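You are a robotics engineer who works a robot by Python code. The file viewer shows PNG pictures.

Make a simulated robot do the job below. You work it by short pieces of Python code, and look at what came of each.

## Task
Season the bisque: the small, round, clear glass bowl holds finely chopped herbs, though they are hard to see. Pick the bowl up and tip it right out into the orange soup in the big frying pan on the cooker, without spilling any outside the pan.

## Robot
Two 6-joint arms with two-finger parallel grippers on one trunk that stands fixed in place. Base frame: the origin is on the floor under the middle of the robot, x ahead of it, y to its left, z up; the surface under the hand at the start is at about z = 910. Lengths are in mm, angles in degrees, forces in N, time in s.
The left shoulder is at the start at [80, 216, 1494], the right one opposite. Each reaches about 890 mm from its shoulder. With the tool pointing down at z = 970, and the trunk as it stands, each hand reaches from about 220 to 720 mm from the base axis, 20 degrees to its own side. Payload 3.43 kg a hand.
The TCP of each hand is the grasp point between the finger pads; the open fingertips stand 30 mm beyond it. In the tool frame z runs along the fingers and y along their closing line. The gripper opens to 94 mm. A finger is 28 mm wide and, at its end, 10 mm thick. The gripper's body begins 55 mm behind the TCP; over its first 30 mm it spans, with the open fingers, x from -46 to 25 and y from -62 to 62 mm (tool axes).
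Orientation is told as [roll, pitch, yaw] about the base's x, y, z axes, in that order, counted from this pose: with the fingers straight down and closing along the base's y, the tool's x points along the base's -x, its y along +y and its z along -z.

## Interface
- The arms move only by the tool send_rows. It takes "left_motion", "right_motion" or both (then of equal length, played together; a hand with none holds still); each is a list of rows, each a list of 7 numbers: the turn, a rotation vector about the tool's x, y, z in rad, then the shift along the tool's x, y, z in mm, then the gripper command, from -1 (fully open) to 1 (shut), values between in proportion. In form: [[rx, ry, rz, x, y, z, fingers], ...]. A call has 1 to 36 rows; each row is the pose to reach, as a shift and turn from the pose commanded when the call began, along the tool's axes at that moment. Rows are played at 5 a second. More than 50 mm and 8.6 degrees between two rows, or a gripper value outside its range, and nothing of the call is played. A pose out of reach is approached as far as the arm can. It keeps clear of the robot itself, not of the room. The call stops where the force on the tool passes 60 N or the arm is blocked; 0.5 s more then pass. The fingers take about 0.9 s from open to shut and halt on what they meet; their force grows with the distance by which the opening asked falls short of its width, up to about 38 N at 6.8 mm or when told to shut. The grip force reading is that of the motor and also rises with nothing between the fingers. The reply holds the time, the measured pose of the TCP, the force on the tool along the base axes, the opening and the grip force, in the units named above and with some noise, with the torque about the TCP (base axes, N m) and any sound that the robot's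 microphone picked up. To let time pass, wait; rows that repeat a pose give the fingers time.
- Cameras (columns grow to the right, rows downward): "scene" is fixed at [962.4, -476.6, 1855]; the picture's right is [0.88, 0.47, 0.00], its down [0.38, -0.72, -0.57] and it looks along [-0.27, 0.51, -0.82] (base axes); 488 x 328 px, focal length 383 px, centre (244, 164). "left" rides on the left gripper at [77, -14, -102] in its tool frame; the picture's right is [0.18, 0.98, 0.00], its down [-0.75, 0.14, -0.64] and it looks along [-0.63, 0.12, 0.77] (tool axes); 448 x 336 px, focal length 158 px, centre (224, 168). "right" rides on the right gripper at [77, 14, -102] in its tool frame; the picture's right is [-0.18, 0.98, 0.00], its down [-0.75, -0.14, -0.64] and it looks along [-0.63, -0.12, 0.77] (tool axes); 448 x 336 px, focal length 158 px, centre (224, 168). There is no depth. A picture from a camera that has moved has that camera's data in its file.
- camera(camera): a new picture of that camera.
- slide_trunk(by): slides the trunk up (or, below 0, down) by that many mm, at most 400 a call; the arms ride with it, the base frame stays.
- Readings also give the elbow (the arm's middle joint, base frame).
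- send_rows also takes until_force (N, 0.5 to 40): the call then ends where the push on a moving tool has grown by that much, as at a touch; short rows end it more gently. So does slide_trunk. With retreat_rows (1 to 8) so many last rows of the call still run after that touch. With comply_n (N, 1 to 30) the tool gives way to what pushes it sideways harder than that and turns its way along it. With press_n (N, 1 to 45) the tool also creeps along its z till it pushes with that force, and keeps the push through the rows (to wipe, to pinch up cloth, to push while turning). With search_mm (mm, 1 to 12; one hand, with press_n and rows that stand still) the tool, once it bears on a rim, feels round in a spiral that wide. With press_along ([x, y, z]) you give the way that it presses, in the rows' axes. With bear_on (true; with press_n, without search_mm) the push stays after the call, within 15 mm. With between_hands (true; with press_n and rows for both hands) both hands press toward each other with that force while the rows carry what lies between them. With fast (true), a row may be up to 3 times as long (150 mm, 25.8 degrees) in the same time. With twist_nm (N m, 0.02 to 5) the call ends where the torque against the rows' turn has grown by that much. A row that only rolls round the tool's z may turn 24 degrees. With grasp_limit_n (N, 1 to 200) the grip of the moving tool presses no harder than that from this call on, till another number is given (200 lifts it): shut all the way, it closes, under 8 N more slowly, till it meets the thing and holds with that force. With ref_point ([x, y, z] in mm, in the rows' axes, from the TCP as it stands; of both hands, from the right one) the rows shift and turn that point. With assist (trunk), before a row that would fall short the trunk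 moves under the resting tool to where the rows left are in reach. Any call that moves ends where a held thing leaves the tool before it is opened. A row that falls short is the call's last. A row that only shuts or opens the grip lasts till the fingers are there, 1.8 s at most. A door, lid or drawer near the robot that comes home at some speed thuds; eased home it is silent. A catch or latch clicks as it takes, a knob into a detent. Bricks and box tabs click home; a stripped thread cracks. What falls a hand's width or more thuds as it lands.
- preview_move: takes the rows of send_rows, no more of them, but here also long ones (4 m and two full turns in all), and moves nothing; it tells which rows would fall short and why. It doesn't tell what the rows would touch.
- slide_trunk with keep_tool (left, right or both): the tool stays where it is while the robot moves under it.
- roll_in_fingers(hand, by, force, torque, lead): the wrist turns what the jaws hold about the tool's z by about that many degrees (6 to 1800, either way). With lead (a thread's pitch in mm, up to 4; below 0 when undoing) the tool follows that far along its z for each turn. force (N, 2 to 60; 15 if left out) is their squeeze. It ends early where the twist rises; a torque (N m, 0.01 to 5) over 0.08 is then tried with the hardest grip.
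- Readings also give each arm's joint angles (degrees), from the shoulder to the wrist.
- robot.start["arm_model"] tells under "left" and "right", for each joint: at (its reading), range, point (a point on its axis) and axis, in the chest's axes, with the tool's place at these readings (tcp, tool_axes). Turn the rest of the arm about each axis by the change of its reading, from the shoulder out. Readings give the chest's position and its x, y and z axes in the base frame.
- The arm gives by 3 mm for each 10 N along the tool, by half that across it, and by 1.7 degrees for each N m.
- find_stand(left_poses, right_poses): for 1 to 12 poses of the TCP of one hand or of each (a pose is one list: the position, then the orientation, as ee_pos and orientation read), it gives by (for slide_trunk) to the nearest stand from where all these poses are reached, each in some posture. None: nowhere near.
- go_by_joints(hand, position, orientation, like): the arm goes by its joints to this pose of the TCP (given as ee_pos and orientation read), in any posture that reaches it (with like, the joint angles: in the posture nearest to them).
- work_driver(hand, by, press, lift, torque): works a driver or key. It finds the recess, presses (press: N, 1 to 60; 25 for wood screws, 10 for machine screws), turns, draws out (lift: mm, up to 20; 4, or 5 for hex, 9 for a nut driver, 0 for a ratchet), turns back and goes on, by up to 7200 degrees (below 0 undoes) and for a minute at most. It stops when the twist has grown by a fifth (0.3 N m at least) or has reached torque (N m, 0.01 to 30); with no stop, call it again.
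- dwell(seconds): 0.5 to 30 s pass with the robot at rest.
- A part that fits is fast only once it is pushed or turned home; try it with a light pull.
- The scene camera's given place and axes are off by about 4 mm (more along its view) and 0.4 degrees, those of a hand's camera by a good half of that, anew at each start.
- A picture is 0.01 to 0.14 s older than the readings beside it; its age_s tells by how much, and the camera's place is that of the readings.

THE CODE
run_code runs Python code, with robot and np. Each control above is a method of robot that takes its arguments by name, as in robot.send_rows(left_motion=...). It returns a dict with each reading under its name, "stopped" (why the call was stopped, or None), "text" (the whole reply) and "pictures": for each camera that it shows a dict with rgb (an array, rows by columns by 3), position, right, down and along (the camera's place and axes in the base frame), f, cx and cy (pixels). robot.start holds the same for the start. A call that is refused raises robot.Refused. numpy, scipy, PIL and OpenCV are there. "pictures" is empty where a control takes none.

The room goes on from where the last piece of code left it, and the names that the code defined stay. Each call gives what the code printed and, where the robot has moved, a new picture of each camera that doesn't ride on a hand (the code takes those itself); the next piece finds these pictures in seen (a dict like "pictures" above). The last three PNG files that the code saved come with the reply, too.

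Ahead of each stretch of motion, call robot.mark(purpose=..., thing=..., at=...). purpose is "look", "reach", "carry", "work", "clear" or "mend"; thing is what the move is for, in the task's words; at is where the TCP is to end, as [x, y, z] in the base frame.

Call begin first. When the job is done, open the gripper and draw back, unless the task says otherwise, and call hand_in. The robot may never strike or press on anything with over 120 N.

Request:
begin()

```text
The code runs in /workdir/runs/start0.
time: 0.0
left_ee_pos: [682.4, 215.7, 1169.1]
left_orientation: [-0.1, 0.0, 0.0]
left_force: [0.6, 0.5, -0.1]
left_moment: [-0.01, 0.05, 0.0]
left_opening: 94.0
left_grasp_force: 0.0
left_joint angles: [0.0, 48.6, 0.0, 65.1, 0.0, -113.7, 0.0]
left_elbow: [375.3, 216.3, 1282.8]
right_ee_pos: [682.7, -215.7, 1162.9]
right_orientation: [0.0, 0.0, 0.0]
right_force: [0.4, -1.0, -1.0]
right_moment: [0.01, -0.02, 0.03]
right_opening: 93.9
right_grasp_force: 0.1
right_joint angles: [0.0, 48.2, 0.0, 64.4, 0.0, -112.6, 0.0]
right_elbow: [374.3, -216.5, 1279.9]
trunk travel left (down, up): [-825.0, 15.0]
chest position: [1.7, 0.3, 1494.2]
chest axes: [[1.0, 0.0, -0.0003], [0.0, 1.0, 0.0], [0.0003, 0.0, 1.0]]
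at 0 s; pictures: scene
```

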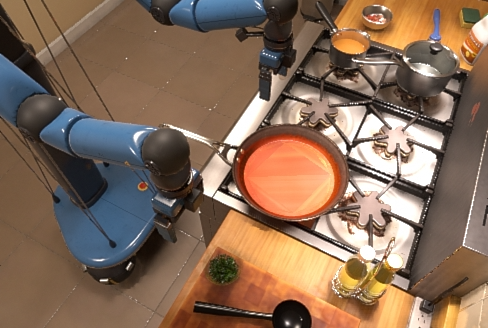

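```python
from PIL import Image
import json
print(robot.start.keys())
def save(p,name,s=3,box=None):
    im=Image.fromarray(p['rgb'])
    if box: im=im.crop(box)
    im=im.resize((im.width*s,im.height*s),Image.BICUBIC); im.save(name)
P={}
for c in ['scene','left','right']:
    r=robot.camera(camera=c)
    P[c]=r['pictures'][c]
    print(c,{k:v for k,v in P[c].items() if k!='rgb'})
    save(P[c],c+'.png')
print(robot.start['arm_model'])
```

```text
dict_keys(['stopped', 'text', 'time', 'left_ee_pos', 'left_orientation', 'left_force', 'left_moment', 'left_opening', 'left_grasp_force', 'left_joint angles', 'left_elbow', 'right_ee_pos', 'right_orientation', 'right_force', 'right_moment', 'right_opening', 'right_grasp_force', 'right_joint angles', 'right_elbow', 'trunk travel left (down, up)', 'chest position', 'chest axes', 'pictures', 'arm_model'])
scene {'position': array([ 962.4, -476.6, 1855. ]), 'right': array([0.8838, 0.4679, 0.    ]), 'down': array([ 0.3835, -0.7242, -0.5731]), 'along': array([-0.2682,  0.5065, -0.8195]), 'f': 383.2, 'cx': 244.0, 'cy': 164.0, 'age_s': 0.025}
left {'position': array([ 608.3,  201.3, 1273.5]), 'right': array([-1.842e-01,  9.829e-01,  7.000e-04]), 'down': array([0.7538, 0.1409, 0.6419]), 'along': array([ 0.6308,  0.1187, -0.7669]), 'f': 158.3, 'cx': 224.0, 'cy': 168.0, 'age_s': 0.046}
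right {'position': array([ 605.2, -202.4, 1264.1]), 'right': array([ 1.846e-01,  9.828e-01, -1.000e-04]), 'down': array([ 0.7532, -0.1415,  0.6425]), 'along': array([ 0.6314, -0.1187, -0.7663]), 'f': 158.3, 'cx': 224.0, 'cy': 168.0, 'age_s': 0.013}
{'left': {'at': [0.0, 48.63, 0.0, 65.09, 0.0, -113.72, 0.01], 'range': [[-107.0, 107.0], [-66.0, 124.0], [0.0, 0.0], [2.0, 147.0], [-164.0, 164.0], [-115.0, 115.0], [-172.0, 172.0]], 'point': [[79.4, 215.6, 102.1], [79.5, 215.6, 0.2], [161.1, 215.6, -71.6], [376.0, 215.6, -211.4], [483.9, 215.6, -204.4], [681.6, 215.6, -117.5], [681.6, 215.6, -187.5]], 'axis': [[-0.0003, 0.0, 1.0], [0.0, -1.0, 0.0], [0.0, 0.0, 0.0], [0.0, -1.0, 0.0], [-0.9154, 0.0, -0.4025], [0.0, -1.0, 0.0001], [-0.0003, 0.0001, 1.0]], 'slides': [False, False, False, False, False, False, False], 'tcp': [681.7, 215.6, -322.5], 'tool_axes': [[-1.0, -0.0002, -0.0003], [-0.0002, 1.0, -0.0001], [0.0003, -0.0001, -1.0]]}, 'right': {'at': [0.0, 48.17, 0.0, 64.45, 0.0, -112.6, 0.01], 'range': [[-107.0, 107.0], [-66.0, 124.0], [0.0, 0.0], [2.0, 147.0], [-164.0, 164.0], [-115.0, 115.0], [-172.0, 172.0]], 'point': [[79.4, -215.6, 102.1], [79.5, -215.6, 0.2], [160.5, -215.6, -72.3], [374.3, -215.6, -213.8], [482.3, -215.6, -208.9], [681.6, -215.6, -125.8], [681.7, -215.6, -195.8]], 'axis': [[0.0003, 0.0, -1.0], [0.0, -1.0, 0.0], [0.0, 0.0, 0.0], [0.0, -1.0, 0.0], [0.923, 0.0, 0.3848], [0.0, -1.0, 0.0], [0.0005, 0.0, -1.0]], 'slides': [False, False, False, False, False, False, False], 'tcp': [681.7, -215.6, -330.8], 'tool_axes': [[-1.0, 0.0002, -0.0005], [0.0002, 1.0, 0.0], [0.0005, 0.0, -1.0]]}}
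at 0 s; pictures: scene.png, left.png, right.png
```

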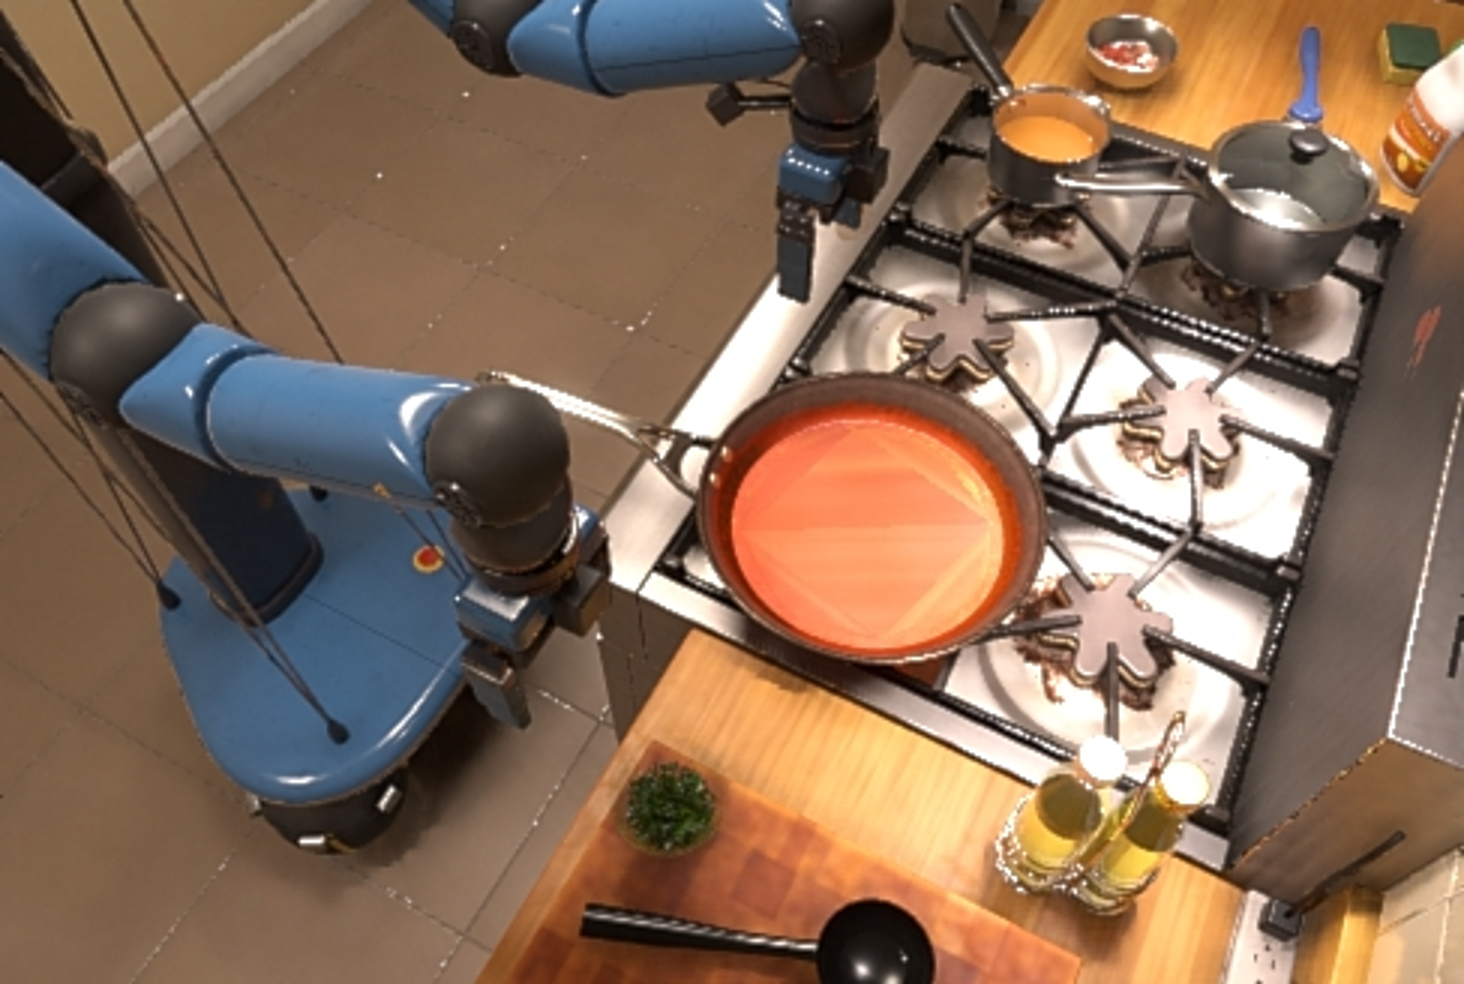

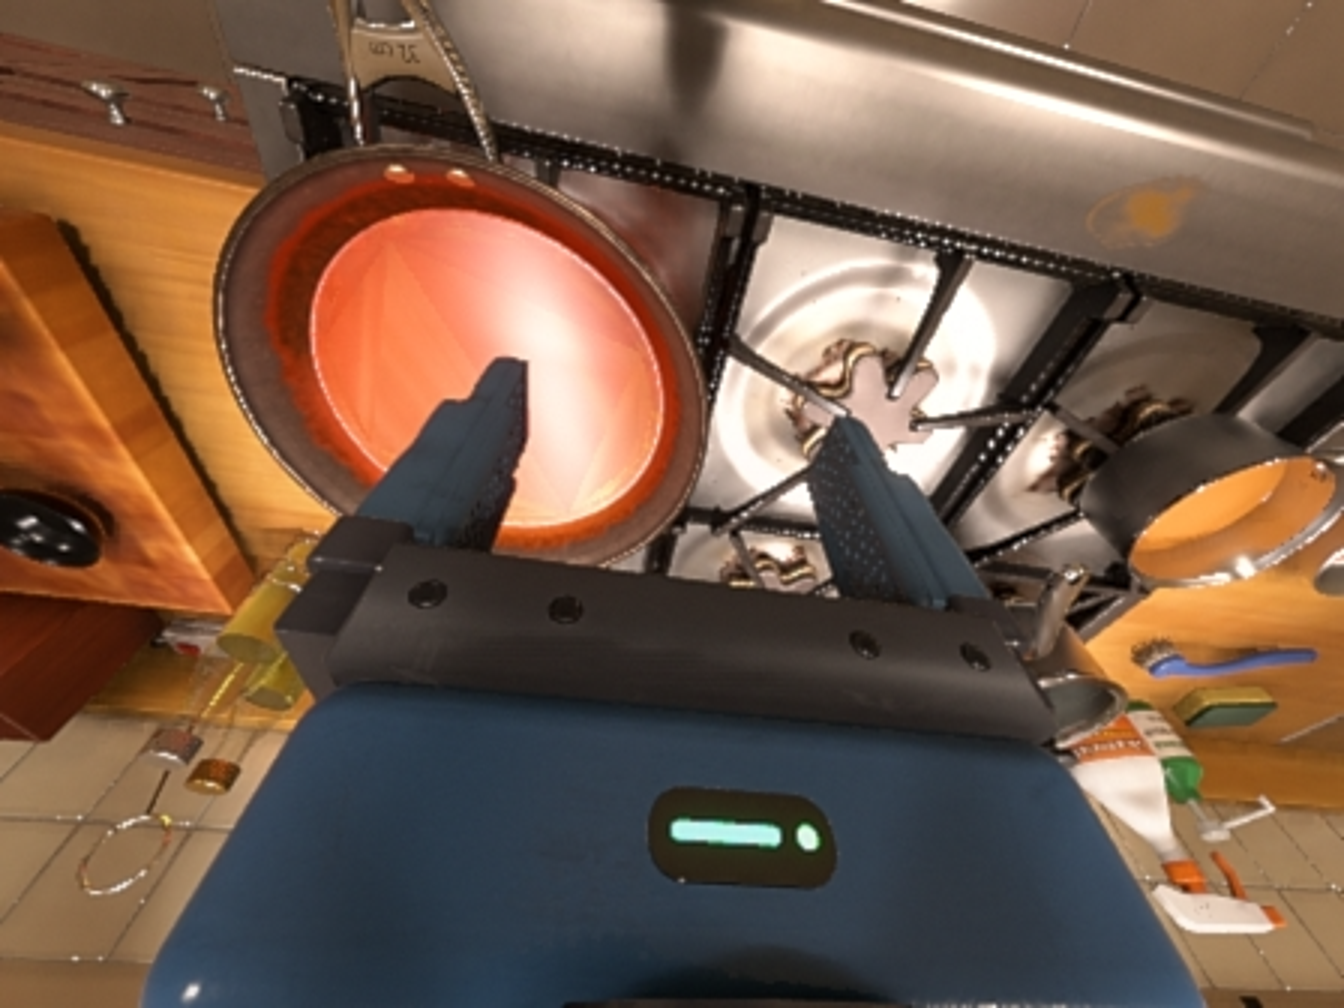

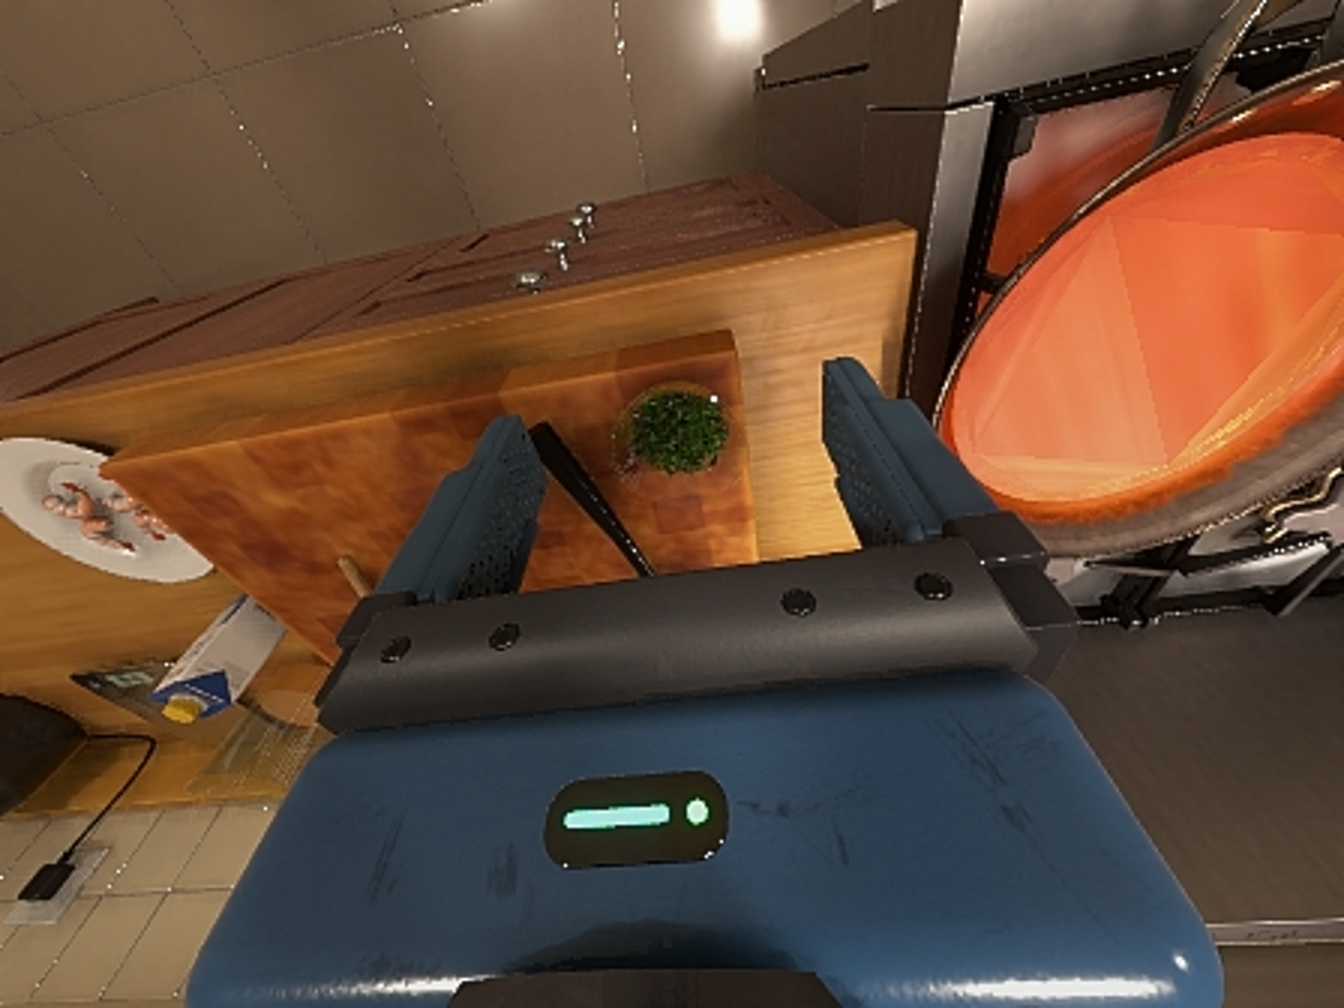

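```python
def avg(c,n=8):
    ps=[robot.camera(camera=c)['pictures'][c] for i in range(n)]
    p=dict(ps[-1]); p['rgb']=np.mean([q['rgb'].astype(float) for q in ps],0).round().astype(np.uint8)
    for k in ['position','right','down','along']: p[k]=np.mean([q[k] for q in ps],0)
    return p
S0=avg('scene');R0=avg('right');L0=avg('left')
save(S0,'a.png',14,(190,235,260,305))
save(R0,'b.png',14,(190,105,260,175))
print(R0['position'],R0['along'])
```

```text
[ 605.2 -202.4 1264.1] [ 0.6314 -0.1187 -0.7663]
at 0 s; pictures: a.png, b.png
```

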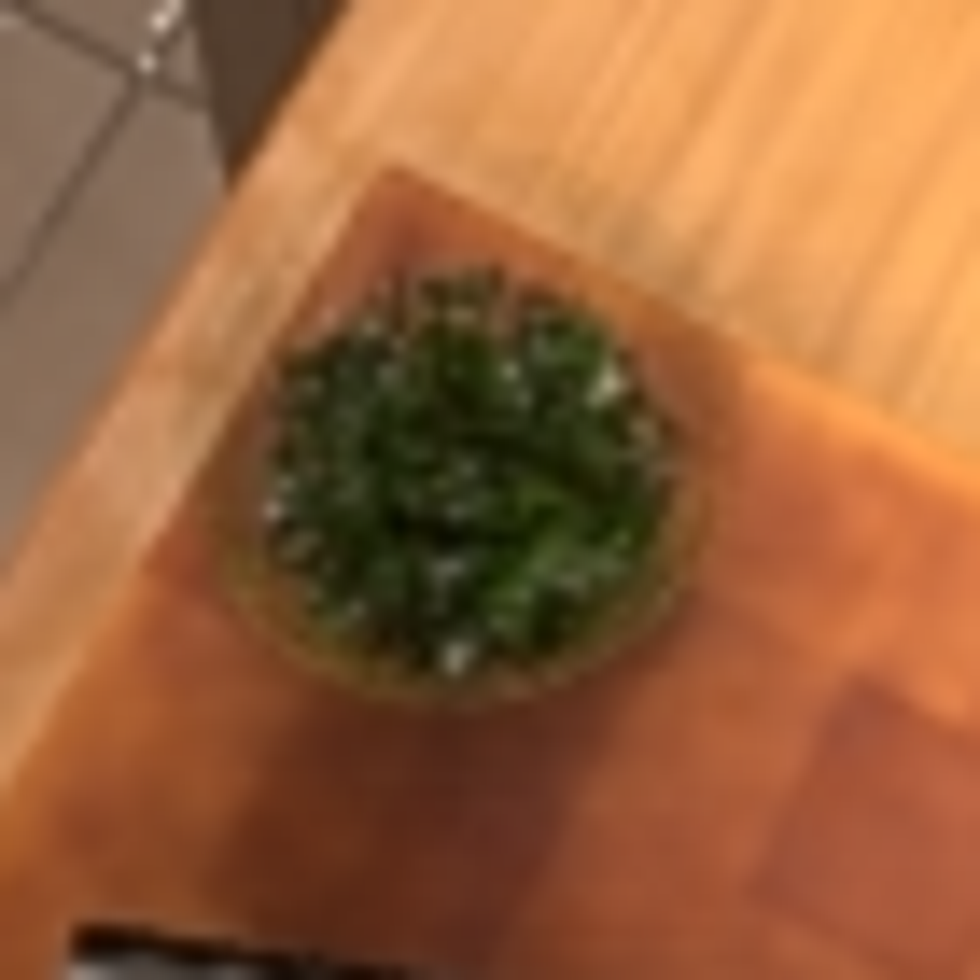

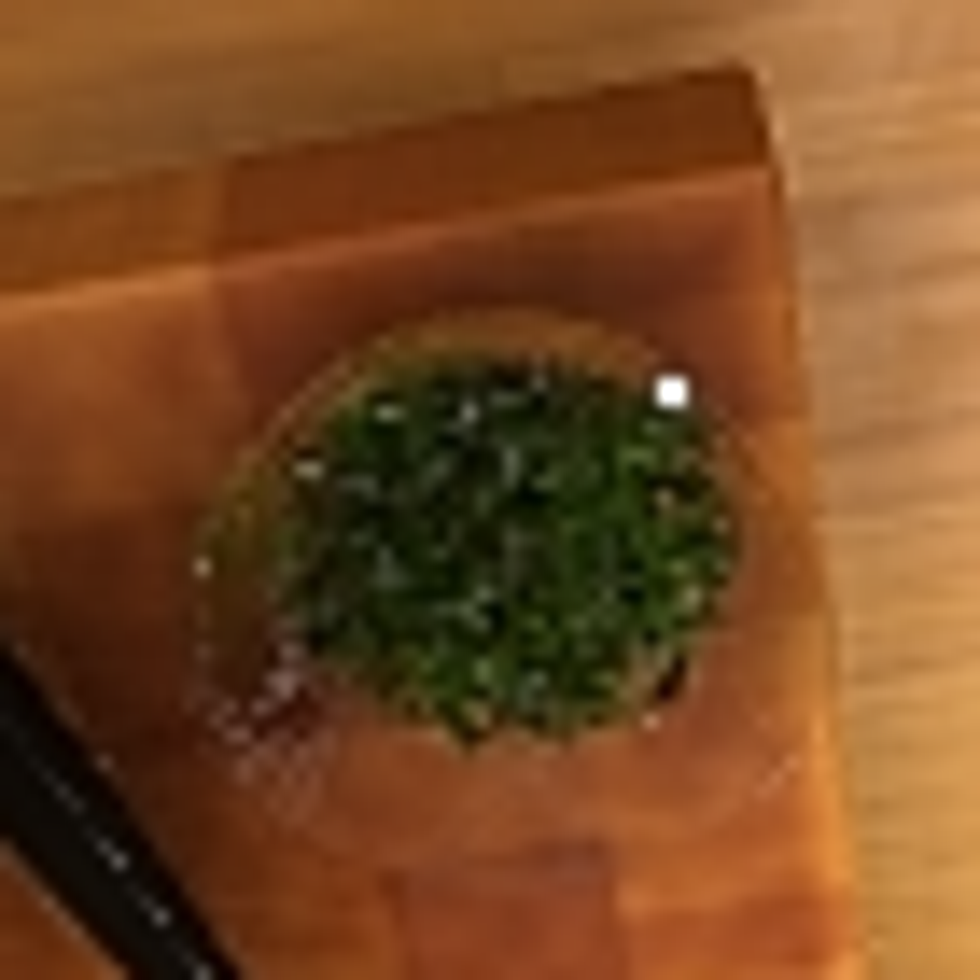

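```python
def ray(p,u,v):
    d=p['along']+p['right']*(u-p['cx'])/p['f']+p['down']*(v-p['cy'])/p['f']
    return np.array(p['position'],float),d/np.linalg.norm(d)
def atz(p,u,v,z):
    o,d=ray(p,u,v); return o+d*(z-o[2])/d[2]
def tri(*obs):
    A=np.zeros((3,3));b=np.zeros(3);rs=[]
    for p,u,v in obs:
        o,d=ray(p,u,v);M=np.eye(3)-np.outer(d,d);A+=M;b+=M@o;rs.append((o,M))
    x=np.linalg.solve(A,b)
    return x.round(1),[round(float(np.linalg.norm(M@(x-o))),1) for o,M in rs]
def proj(p,X):
    X=np.atleast_2d(X)-p['position']
    z=X@p['along']
    return np.stack([p['cx']+p['f']*(X@p['right'])/z,p['cy']+p['f']*(X@p['down'])/z],-1)
print('corner',tri((S0,218.0,246.8),(R0,245.4,117.3)))
print('corner bottom',atz(R0,243.4,109.6,910))
print('herb',tri((S0,223.2,269.3),(R0,226.4,144.6)))
print('counter corner',tri((S0,693/3,629/3),(R0,917/3,231/3)))
print('ladle end',tri((S0,584/3,920/3),(R0,538/3,428/3)))
import cv2
def enh(p,name,s,box):
    a=p['rgb'][box[1]:box[3],box[0]:box[2]].astype(float)
    a=cv2.resize(a,None,fx=s,fy=s,interpolation=cv2.INTER_CUBIC)
    l=np.log(np.clip(a,1,None)+8)
    b=cv2.GaussianBlur(l,(0,0),s*3)
    Image.fromarray(np.clip(128+(l-b)*500,0,255).astype(np.uint8)).save(name)
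enh(S0,'a.png',14,(190,235,260,305));enh(R0,'b.png',14,(190,105,260,175))
save(S0,'c.png',7,(210,110,365,240))
```

```text
corner (array([ 731.6, -181.6,  971.4]), [3.2, 3.2])
corner bottom [ 737.95187079 -183.36124176  910.        ]
herb (array([ 774.4, -227.6,  986.8]), [1.7, 1.7])
counter corner (array([695.8, -54.1, 916.8]), [4.3, 4.3])
ladle end (array([ 758.3, -326.4,  974.7]), [0.4, 0.4])
at 0 s; pictures: a.png, b.png, c.png
```

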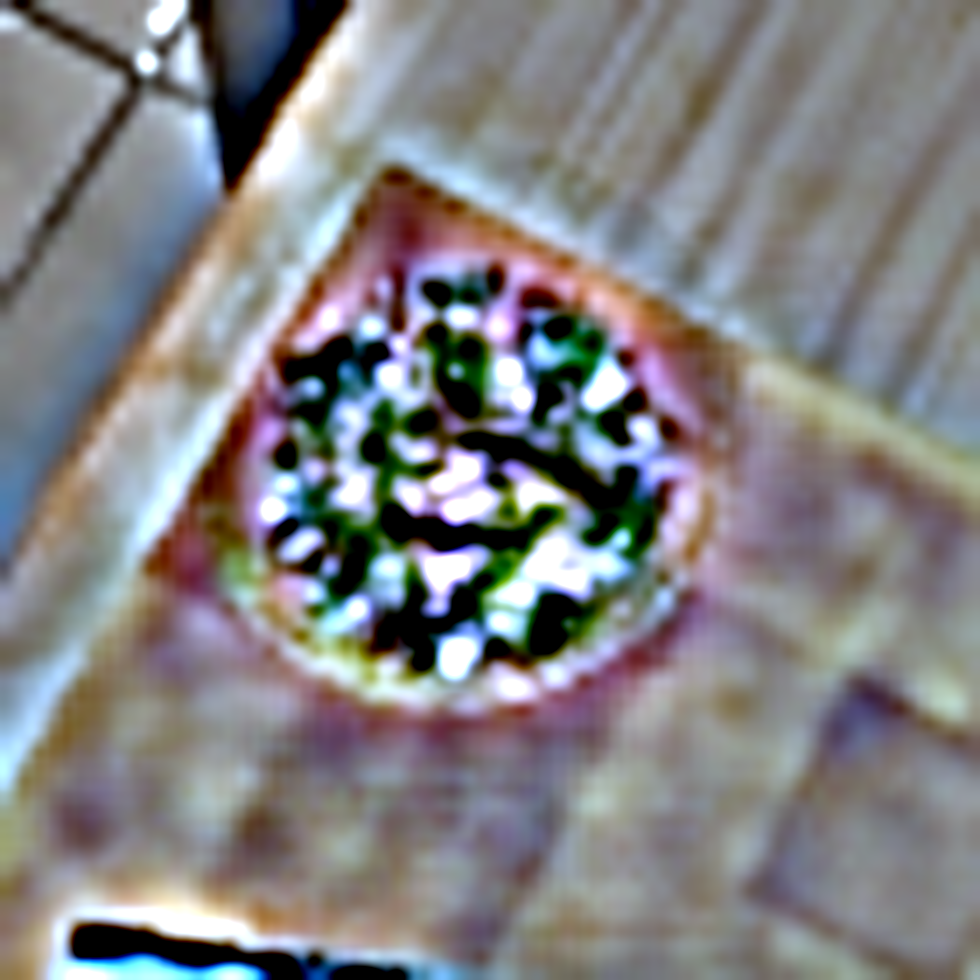

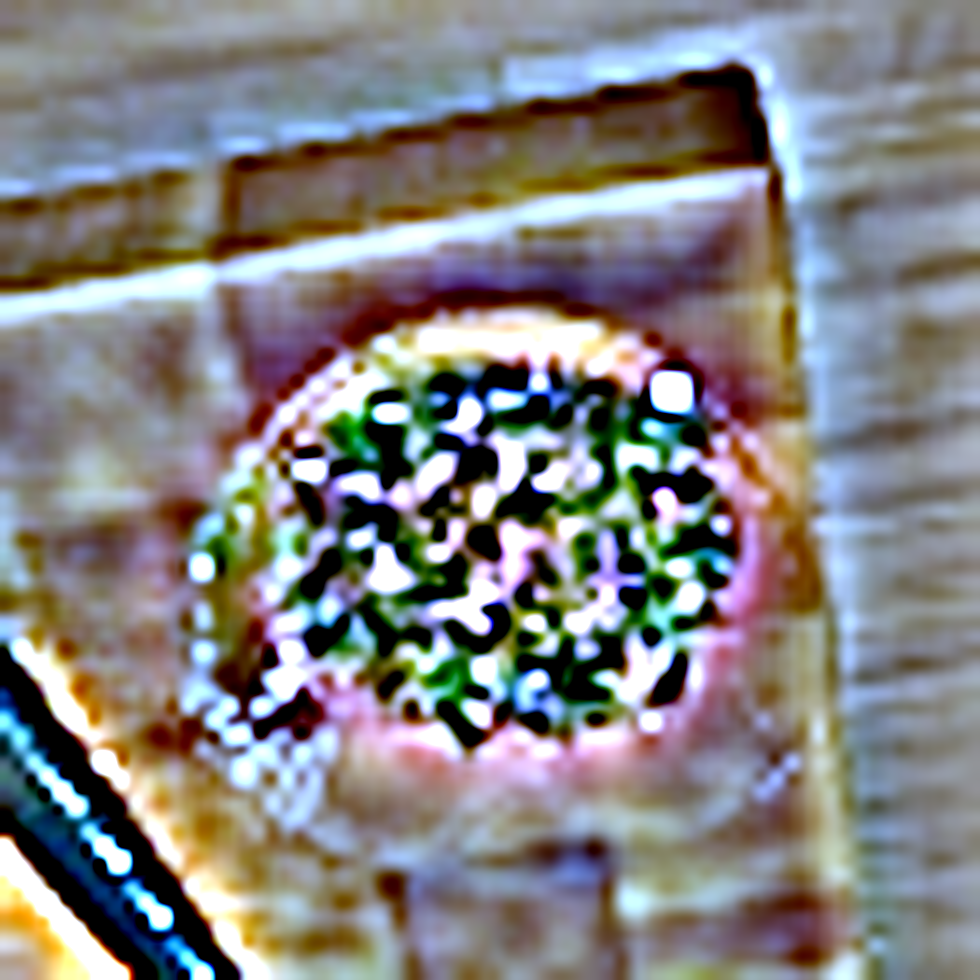

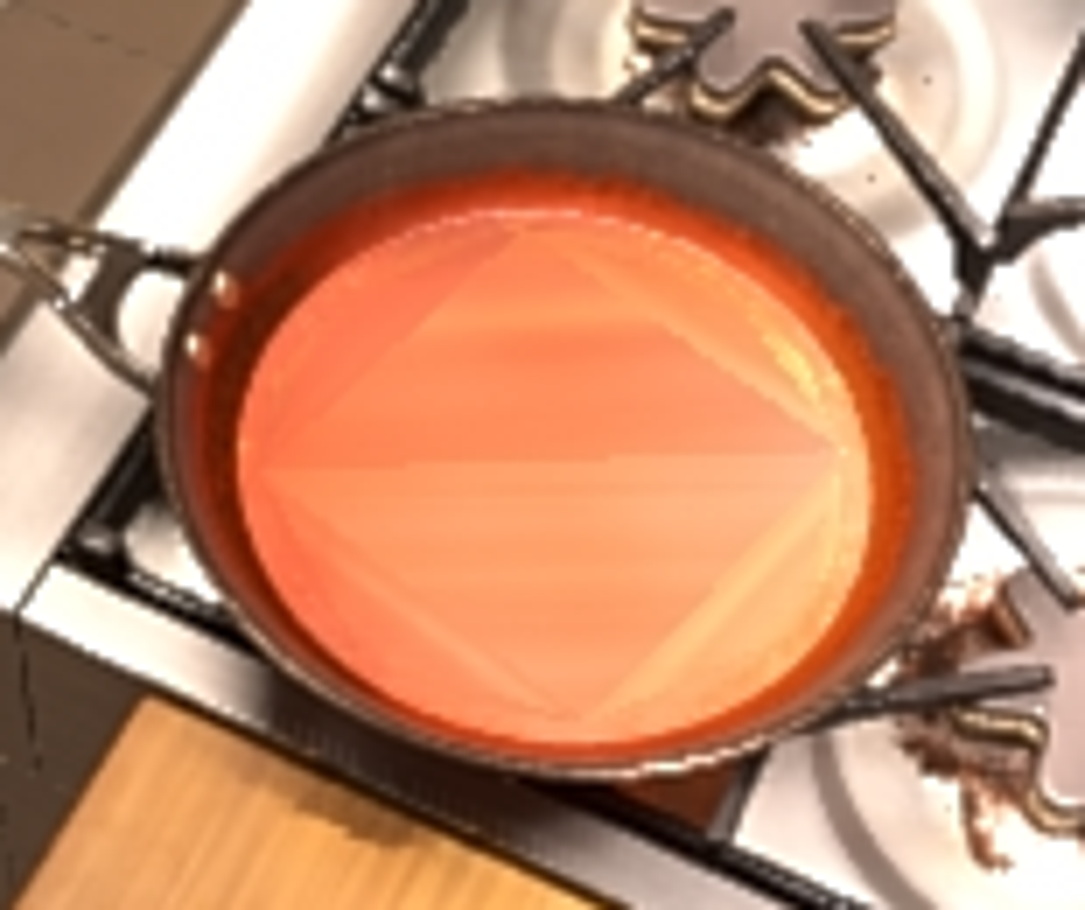

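```python
from scipy.optimize import least_squares
from PIL import ImageDraw
def circ(c,r,n=180):
    t=np.linspace(0,2*np.pi,n); return np.stack([c[0]+r*np.cos(t),c[1]+r*np.sin(t),np.full(n,c[2])],-1)
def fitc(obs,x0):
    def f(x):
        out=[]
        for p,pts in obs:
            q=proj(p,circ(x[:3],x[3],3000))
            for u in pts:
                w=atz(p,u[0],u[1],x[2]); s=np.sign(np.hypot(*(w[:2]-x[:2]))-x[3])
                out.append(s*np.min(np.linalg.norm(q-u,axis=1)))
        return np.array(out)
    r=least_squares(f,x0,diff_step=1e-3,x_scale=1.0); return r.x.round(1),np.abs(r.fun).mean().round(2)
rimS=np.array([(157,420),(200,270),(330,148),(530,98),(750,140),(900,265),(972,450),(920,630),(780,742),(600,778),(400,738),(240,630)])/7+[210,110]
rimL=np.array([(214,295),(245,208),(310,160),(400,143),(520,170),(620,240),(690,330),(711,410),(690,500),(630,558),(300,490),(240,400)])/3
rimR=np.array([(932,425),(965,345),(1030,258),(1120,177),(1230,110),(1330,68),(1080,558),(1200,532),(1300,490)])/3
print('rim',fitc([(S0,rimS),(L0,rimL),(R0,rimR)],[790,70,1010,150]))
print('rim LR',fitc([(L0,rimL),(R0,rimR)],[790,70,1010,150]))
print('rim SL',fitc([(S0,rimS),(L0,rimL)],[790,70,1010,150]))
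sS=np.array([(237,450),(290,310),(400,235),(530,210),(700,245),(820,350),(872,490),(820,640),(700,722),(570,745),(400,700),(280,590)])/7+[210,110]
sL=np.array([(310,325),(340,250),(430,208),(530,232),(620,305),(664,410),(630,490),(540,526),(340,410)])/3
print('soup',fitc([(S0,sS),(L0,sL)],[790,70,980,120]))
for z in [945,950,955,960,965,970]: print(z,atz(R0,245.4,117.3,z),atz(S0,218,246.8,z))
print('counter corner',atz(R0,917/3,231/3,910),atz(S0,693/3,629/3,910))
print('board corner LR',tri((L0,0/3,262/3),(R0,245.4,117.3)), atz(L0,50/3,215/3,910))
print('handle end',atz(S0,480/3,377/3,1050))
print('bottle cap',tri((S0,1101/3,757/3),(L0,174/3,748/3)),tri((S0,1183/3,785/3),(L0,212/3,780/3)))
def over(p,name,s,box,curves):
    im=Image.fromarray(p['rgb']).crop(box); im=im.resize((im.width*s,im.height*s),Image.BICUBIC); d=ImageDraw.Draw(im)
    for X,col in curves:
        q=(proj(p,X)-box[:2])*s
        for a in q: d.ellipse([a[0]-1.2,a[1]-1.2,a[0]+1.2,a[1]+1.2],fill=col)
    im.save(name)
bR=np.array([(188,640),(205,735),(290,830),(400,875),(700,840),(795,770),(195,560)])/14+[190,105]
bS=np.array([(212,520),(250,625),(340,690),(450,715),(570,690),(670,620),(718,510)])/14+[190,235]
x,e=fitc([(S0,bS),(R0,bR)],[774,-228,1000,42]);print(x,e)
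over(R0,'a.png',14,(190,105,260,175),[(circ(x[:3],x[3],60),'cyan')])
over(S0,'b.png',14,(190,235,260,305),[(circ(x[:3],x[3],60),'cyan')])
save(R0,'c.png',5,(100,100,360,230))
```

```text
rim (array([801.2, 102.8, 985.4, 158.9]), np.float64(1.07))
rim LR (array([805.3, 101.5, 981.9, 161.2]), np.float64(0.48))
rim SL (array([800.4, 104.3, 990.1, 157.7]), np.float64(0.52))
soup (array([799.7, 104. , 954.4, 125. ]), np.float64(0.77))
945 [ 741.46840978 -182.87487359  945.        ] [ 725.76697382 -169.57462457  945.        ]
950 [ 739.33321063 -183.18081415  950.        ] [ 727.06715528 -171.26157718  950.        ]
955 [ 737.19801148 -183.48675471  955.        ] [ 728.36733674 -172.94852979  955.        ]
960 [ 735.06281233 -183.79269527  960.        ] [ 729.66751821 -174.6354824   960.        ]
965 [ 732.92761318 -184.09863583  965.        ] [ 730.96769967 -176.32243502  965.        ]
970 [ 730.79241403 -184.40457638  970.        ] [ 732.26788113 -178.00938763  970.        ]
counter corner [696.757913   -55.96219047 910.        ] [693.65181874 -46.22640696 910.        ]
board corner LR (array([ 745.6, -183.2,  957.1]), [8.5, 8.5]) [ 737.99631991 -192.3083244   910.        ]
handle end [ 433.9876691    26.54834773 1050.        ]
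bottle cap (array([1042.1,  -98.1, 1117.5]), [1.2, 1.2]) (array([1096.3,  -92.1, 1119.5]), [0.6, 0.6])
[ 776.4 -229.3 1010.4   43.5] 0.6
at 0 s; pictures: a.png, b.png, c.png
```

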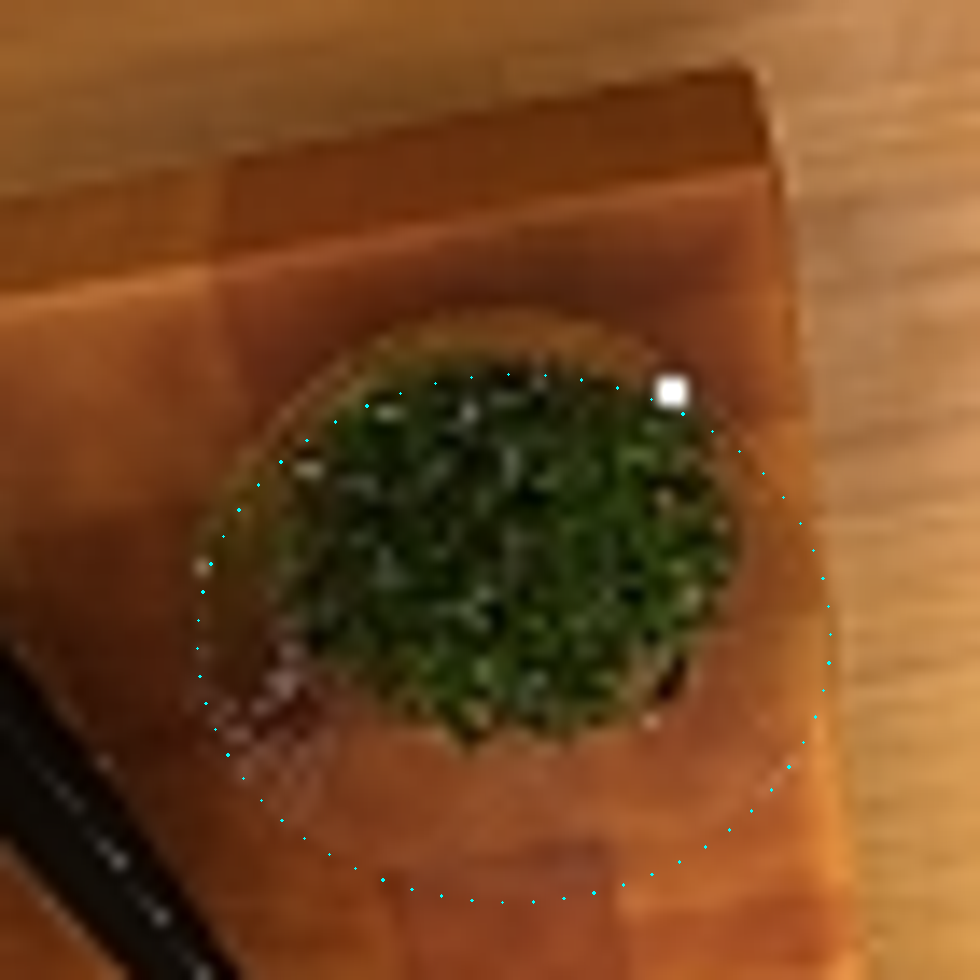

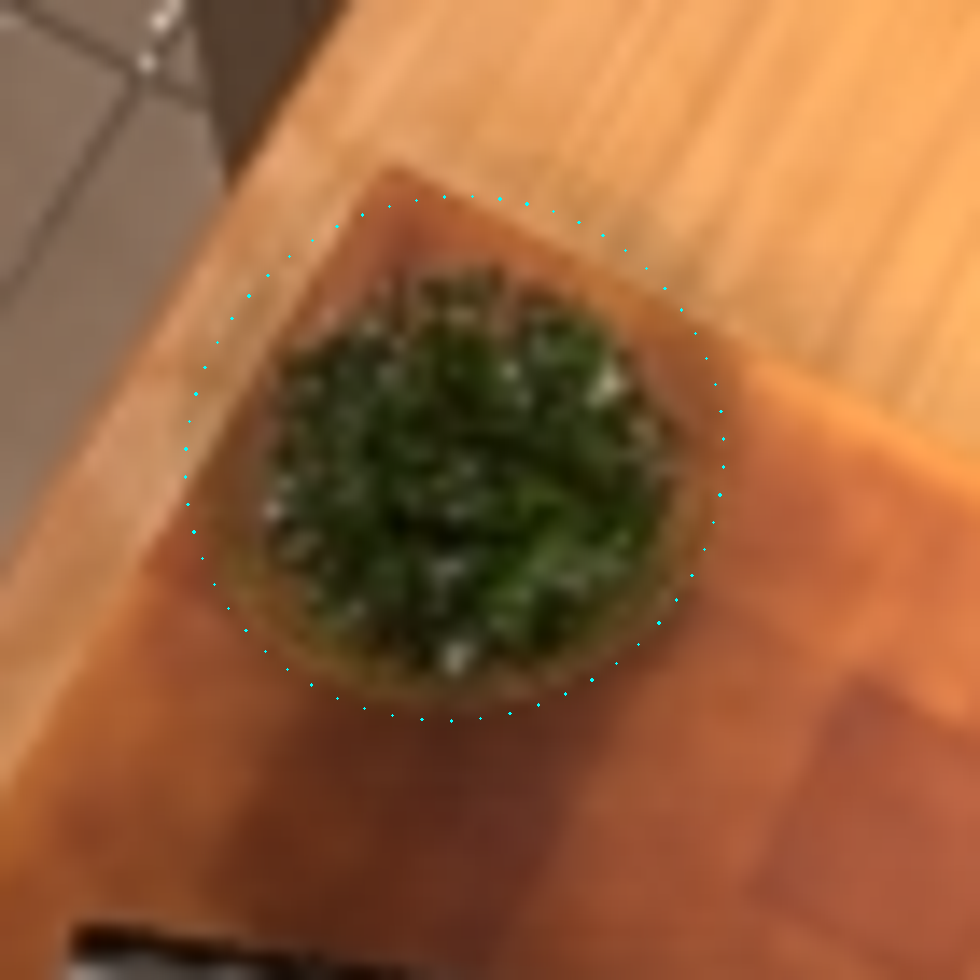

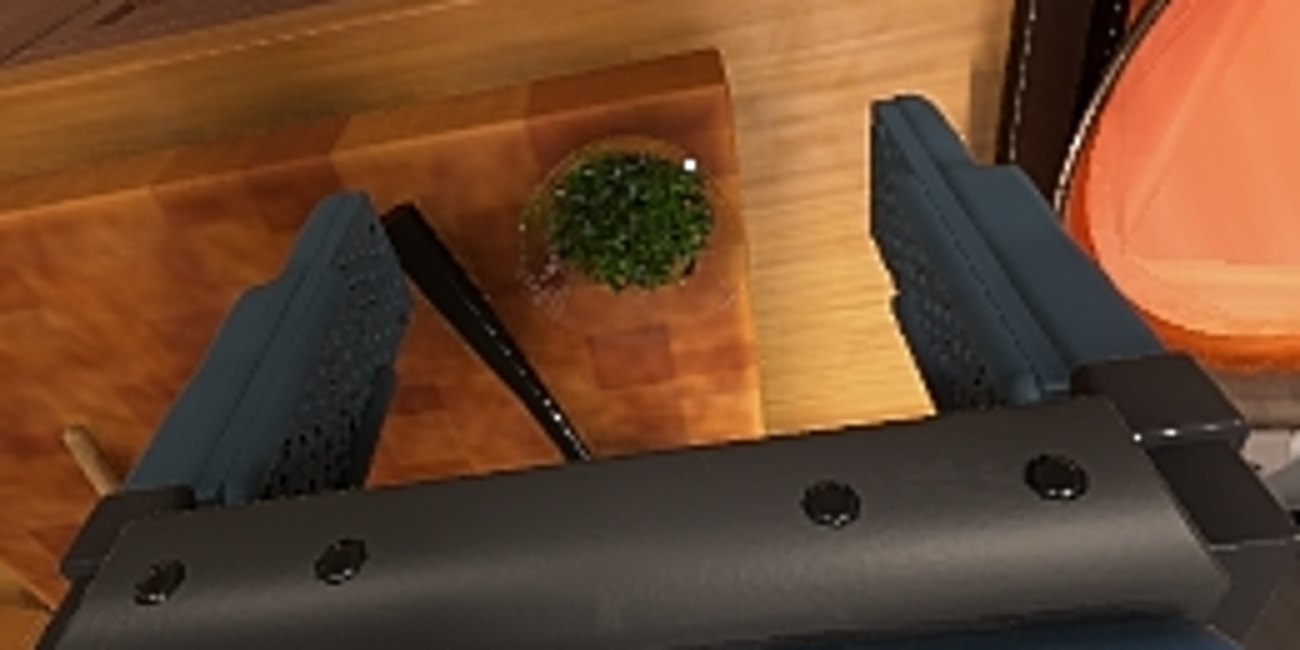

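```python
from scipy.spatial.transform import Rotation as Ro, Slerp
AM=robot.start['arm_model']['right']; CH=np.array(robot.start['chest position'])
B0=np.diag([-1.,1,-1])
def fk(q):
    R=np.eye(3);t=np.zeros(3);pts=[]
    for i in range(7):
        a=np.array(AM['axis'][i]);p=np.array(AM['point'][i]);pts.append(R@p+t+CH)
        if np.linalg.norm(a)<.5: continue
        Ri=Ro.from_rotvec(a/np.linalg.norm(a)*np.radians(q[i]-AM['at'][i])).as_matrix()
        t=t+R@(p-Ri@p);R=R@Ri
    return R@np.array(AM['tcp'])+t+CH,R@np.array(AM['tool_axes']).T,pts
idx=[0,1,3,4,5,6]
def ik(p,R,q0):
    def full(x):
        q=np.zeros(7);q[idx]=x;return q
    def f(x):
        a,b,_=fk(full(x));return np.r_[a-p,200*Ro.from_matrix(b@R.T).as_rotvec()]
    r=least_squares(f,np.array(q0)[idx]);return full(r.x),np.linalg.norm(r.fun)
def Rt(az,al,roll):
    # az: heading, al: fingers' dip below level, roll>0: top of the hand goes to the left
    return Ro.from_euler('z',az,degrees=True).as_matrix()@Ro.from_euler('y',-(90-al),degrees=True).as_matrix()@B0@Ro.from_euler('z',-roll,degrees=True).as_matrix()
def pose(r): return np.array(r['right_ee_pos']),Ro.from_euler('xyz',r['right_orientation'],degrees=True).as_matrix()@B0
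print(Rt(0,25,0).round(2)); print(Rt(0,25,90).round(2))
for a0 in [20,25,30]:
    q=np.array(AM['at']);print('a0',a0)
    u=Rt(-1,a0,0).T@[0,0,1]
    for p,o in [((690,-222,1100),(0,60,0)),((700,-227,1030),(-1,a0,0)),((778,-229,992),(-1,a0,0)),((778,-220,1060),(0,a0,0)),((790,60,1060),(21,a0,0)),((790,60,1060),(21,35,45)),((790,60,1050),(21,38,90)),((790,70,1050),(21,32,130)),((795,80,1055),(21,18,165))]:
        q,e=ik(np.array(p,float),Rt(*o),q);print(p,o,q.round(0),round(e,1),'tilt',np.degrees(np.arccos(np.clip((Rt(*o)@u)[2],-1,1))).round())
```

```text
[[-0.42  0.    0.91]
 [ 0.    1.    0.  ]
 [-0.91  0.   -0.42]]
[[-0.   -0.42  0.91]
 [-1.    0.    0.  ]
 [-0.   -0.91 -0.42]]
a0 20
(690, -222, 1100) (0, 60, 0) [  1.  27.   0.  85.   0. -83.  -1.] 0.0 tilt 40.0
(700, -227, 1030) (-1, 20, 0) [  1.  12.   0.  76.   0. -18.  -0.] 0.0 tilt 0.0
(778, -229, 992) (-1, 20, 0) [  1.  31.   0.  40.  12.  -1. -12.] 0.0 tilt 0.0
(778, -220, 1060) (0, 20, 0) [  1.  25.   0.  62.   2. -17.  -2.] 0.0 tilt 0.0
(790, 60, 1060) (21, 20, 0) [-21.  43.   0.  32.  -4.  -4.   4.] 0.0 tilt 0.0
(790, 60, 1060) (21, 35, 45) [-21.  46.   0.  34.  -1. -25. -44.] 0.0 tilt 42.0
(790, 60, 1050) (21, 38, 90) [-21.  49.   0.  27.  -1. -25. -89.] 0.0 tilt 78.0
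(790, 70, 1050) (21, 32, 130) [ -22.   48.    0.   26.   -4.  -16. -126.] 0.0 tilt 109.0
(795, 80, 1055) (21, 18, 165) [ -23.   51.    0.   12.   13.    8. -177.] 5.1 tilt 139.0
a0 25
(690, -222, 1100) (0, 60, 0) [  1.  27.   0.  85.   0. -83.  -1.] 0.0 tilt 35.0
(700, -227, 1030) (-1, 25, 0) [  1.  13.   0.  78.   0. -26.  -0.] 0.0 tilt 0.0
(778, -229, 992) (-1, 25, 0) [ 1. 30.  0. 44.  1. -9. -1.] 0.0 tilt 0.0
(778, -220, 1060) (0, 25, 0) [  1.  26.   0.  63.   1. -25.  -1.] 0.0 tilt 0.0
(790, 60, 1060) (21, 25, 0) [-21.  43.   0.  34.  -1. -12.   1.] 0.0 tilt 0.0
(790, 60, 1060) (21, 35, 45) [-21.  46.   0.  34.  -1. -25. -44.] 0.0 tilt 40.0
(790, 60, 1050) (21, 38, 90) [-21.  49.   0.  27.  -1. -25. -89.] 0.0 tilt 75.0
(790, 70, 1050) (21, 32, 130) [ -22.   48.    0.   26.   -4.  -16. -126.] 0.0 tilt 106.0
(795, 80, 1055) (21, 18, 165) [ -23.   51.    0.   12.   13.    8. -177.] 5.1 tilt 135.0
a0 30
(690, -222, 1100) (0, 60, 0) [  1.  27.   0.  85.   0. -83.  -1.] 0.0 tilt 30.0
(700, -227, 1030) (-1, 30, 0) [  1.  14.   0.  80.   0. -33.  -0.] 0.0 tilt 0.0
(778, -229, 992) (-1, 30, 0) [  1.  31.   0.  46.   1. -17.  -1.] 0.0 tilt 0.0
(778, -220, 1060) (0, 30, 0) [  1.  28.   0.  64.   1. -32.  -1.] 0.0 tilt 0.0
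(790, 60, 1060) (21, 30, 0) [-21.  44.   0.  35.  -1. -19.   1.] 0.0 tilt 0.0
(790, 60, 1060) (21, 35, 45) [-21.  46.   0.  34.  -1. -25. -44.] 0.0 tilt 38.0
(790, 60, 1050) (21, 38, 90) [-21.  49.   0.  27.  -1. -25. -89.] 0.0 tilt 72.0
(790, 70, 1050) (21, 32, 130) [ -22.   48.    0.   26.   -4.  -16. -126.] 0.0 tilt 102.0
(795, 80, 1055) (21, 18, 165) [ -23.   51.    0.   12.   13.    8. -177.] 5.1 tilt 130.0
at 0 s; pictures: none, as the robot has not moved
```

```python
cur=[np.array([682.7,-215.7,1162.9]),B0.copy()]   # commanded pose
def rows_for(poses,g):
    p0,R0_=cur
    gs=g if hasattr(g,'__len__') else [g]*len(poses)
    return [list(map(float,np.r_[Ro.from_matrix(R0_.T@R).as_rotvec(),R0_.T@(np.array(p)-p0),gg])) for (p,R),gg in zip(poses,gs)]
def ease(n): 
    t=np.arange(1,n+1)/n; return t*t*(3-2*t)
def line(p1,R1,n,start=None):
    p0,Ra=start or cur
    sl=Slerp([0,1],Ro.from_matrix([Ra,R1]))
    return [(p0+(np.array(p1)-p0)*s,sl(s).as_matrix()) for s in ease(n)]
def go(poses,g,**k):
    r=robot.send_rows(right_motion=rows_for(poses,g),**k)
    if r['stopped']: cur[:]=pose(r)
    else: cur[:]=[np.array(poses[-1][0],float),poses[-1][1]]
    print('\n'.join(l for l in r['text'].split('\n') if not l.startswith('left_') or 'ee_pos' in l)); return r
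ps=line([700,-227,1032],Rt(-1,25,0),13)
print(robot.preview_move(right_motion=rows_for(ps,-1))['text'])
robot.mark(purpose='reach',thing='small glass bowl of herbs',at=[700,-227,1032])
r=go(ps,-1)
R1=avg('right'); print(R1['position'],R1['along'])
def saveF(p,name,s=3,box=None):
    im=Image.fromarray(p['rgb'])
    if box: im=im.crop(box)
    im.resize((im.width*s,im.height*s),Image.BICUBIC).rotate(180).save(name)
save(R1,'a.png',3); print(proj(R1,[778,-229,980]))
```

```text
every row is in reach
time: 3.0
left_ee_pos: [682.6, 215.7, 1168.8]
right_ee_pos: [699.6, -226.2, 1031.9]
right_orientation: [0.1, -64.9, -1.1]
right_force: [0.4, -0.7, -0.9]
right_moment: [-0.01, 0.02, 0.03]
right_opening: 93.9
right_grasp_force: 0.0
right_joint angles: [1.1, 12.7, 0.0, 78.7, 0.0, -26.5, 0.0]
right_elbow: [196.6, -215.5, 1145.5]
right joints allow a turn about the tool's z of: [170.0, -170.0]
trunk travel left (down, up): [-825.0, 15.0]
chest position: [1.5, 0.3, 1494.2]
chest axes: [[1.0, 0.0, -0.0002], [0.0, 1.0, 0.0], [0.0002, 0.0, 1.0]]
[ 575.1 -210.2 1004.9] [ 0.9592 -0.1375  0.247 ]
[[221.67391697 105.83206072]]
at 3 s; pictures: scene, a.png
```

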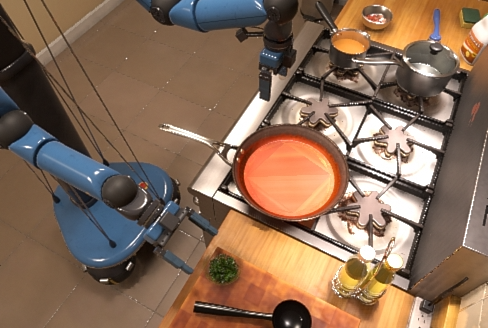

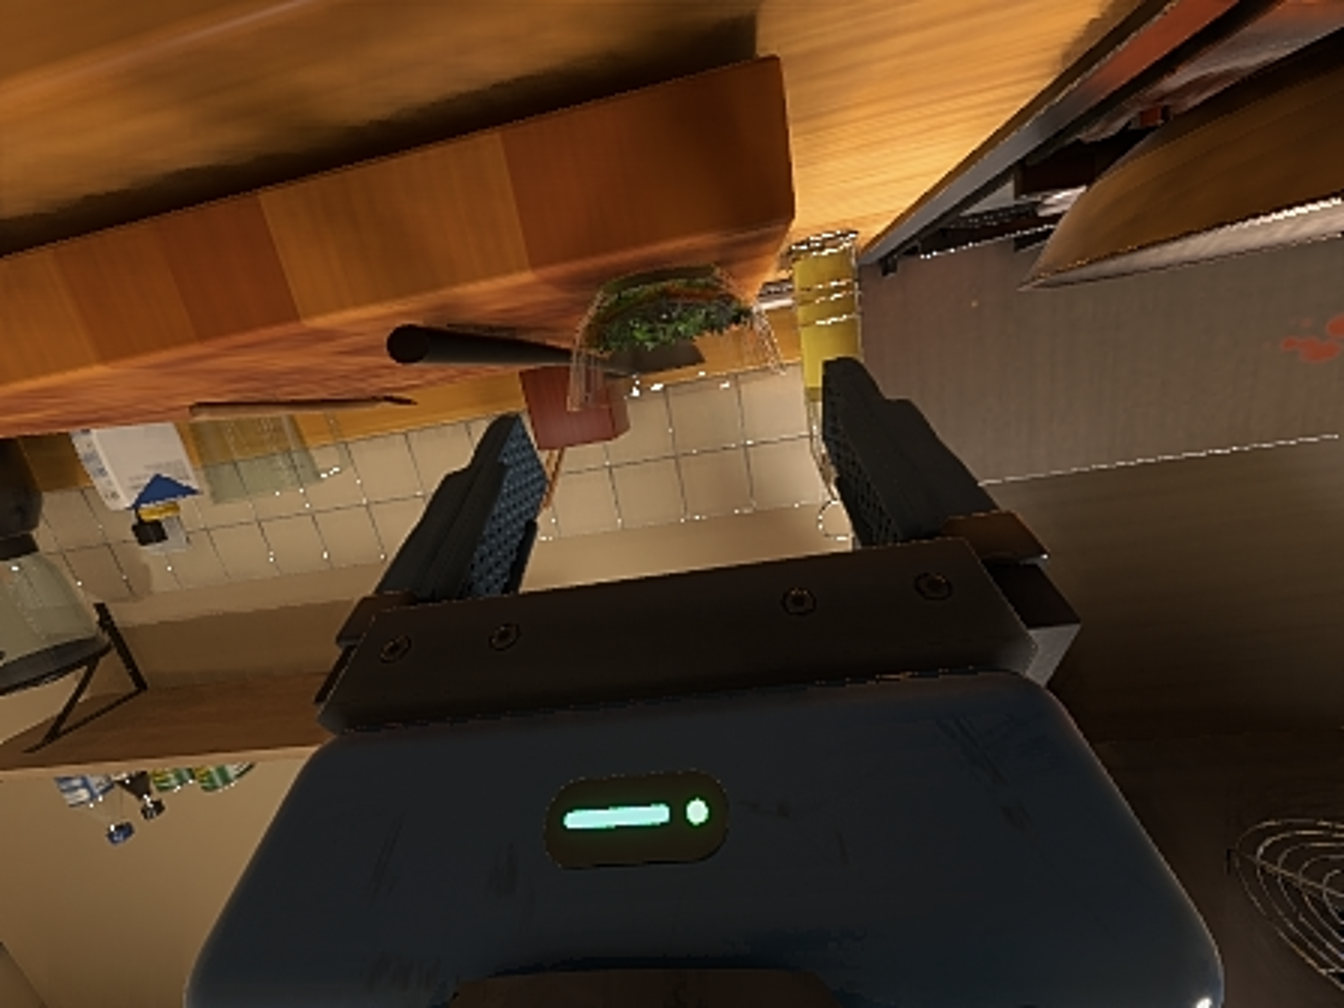

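```python
save(R1,'a.png',12,(178,65,278,150))
# view rectified on the upright plane through the bowl's middle
def rect(p,name,o,ex,ey,W,H,s,grid=10):
    u,v=np.meshgrid((np.arange(W*s)+.5)/s,(np.arange(H*s)+.5)/s)
    X=np.array(o,float)+u[...,None]*np.array(ex)+v[...,None]*np.array(ey)
    q=proj(p,X.reshape(-1,3)).reshape(H*s,W*s,2).astype(np.float32)-.5
    a=cv2.remap(p['rgb'],q[...,0],q[...,1],cv2.INTER_CUBIC)
    a=(255*(a/255.)**.7).astype(np.uint8)
    im=Image.fromarray(a);d=ImageDraw.Draw(im)
    for i in range(0,W,grid):
        for j in range(0,H,grid): d.point([(i*s,j*s),(i*s+1,j*s),(i*s,j*s+1),(i*s+1,j*s+1)],fill='cyan')
    im.save(name)
rect(R1,'b.png',[778,-170,1020],[0,-1,0],[0,0,-1],120,80,10)
print('corner top',tri((R0,245.4,117.3),(R1,795/3,219/3)),'bottom',tri((R0,243.4,109.6),(R1,779/3,56/3)))
print('ladle end',tri((R0,538/3,428/3),(R1,405/3,344/3)))
```

```text
corner top (array([ 732.3, -183.5,  966.1]), [0.6, 0.6]) bottom (array([ 731.6, -183.8,  926.7]), [0.5, 0.5])
ladle end (array([ 758.1, -327.7,  973.9]), [0.7, 0.7])
at 3 s; pictures: a.png, b.png
```

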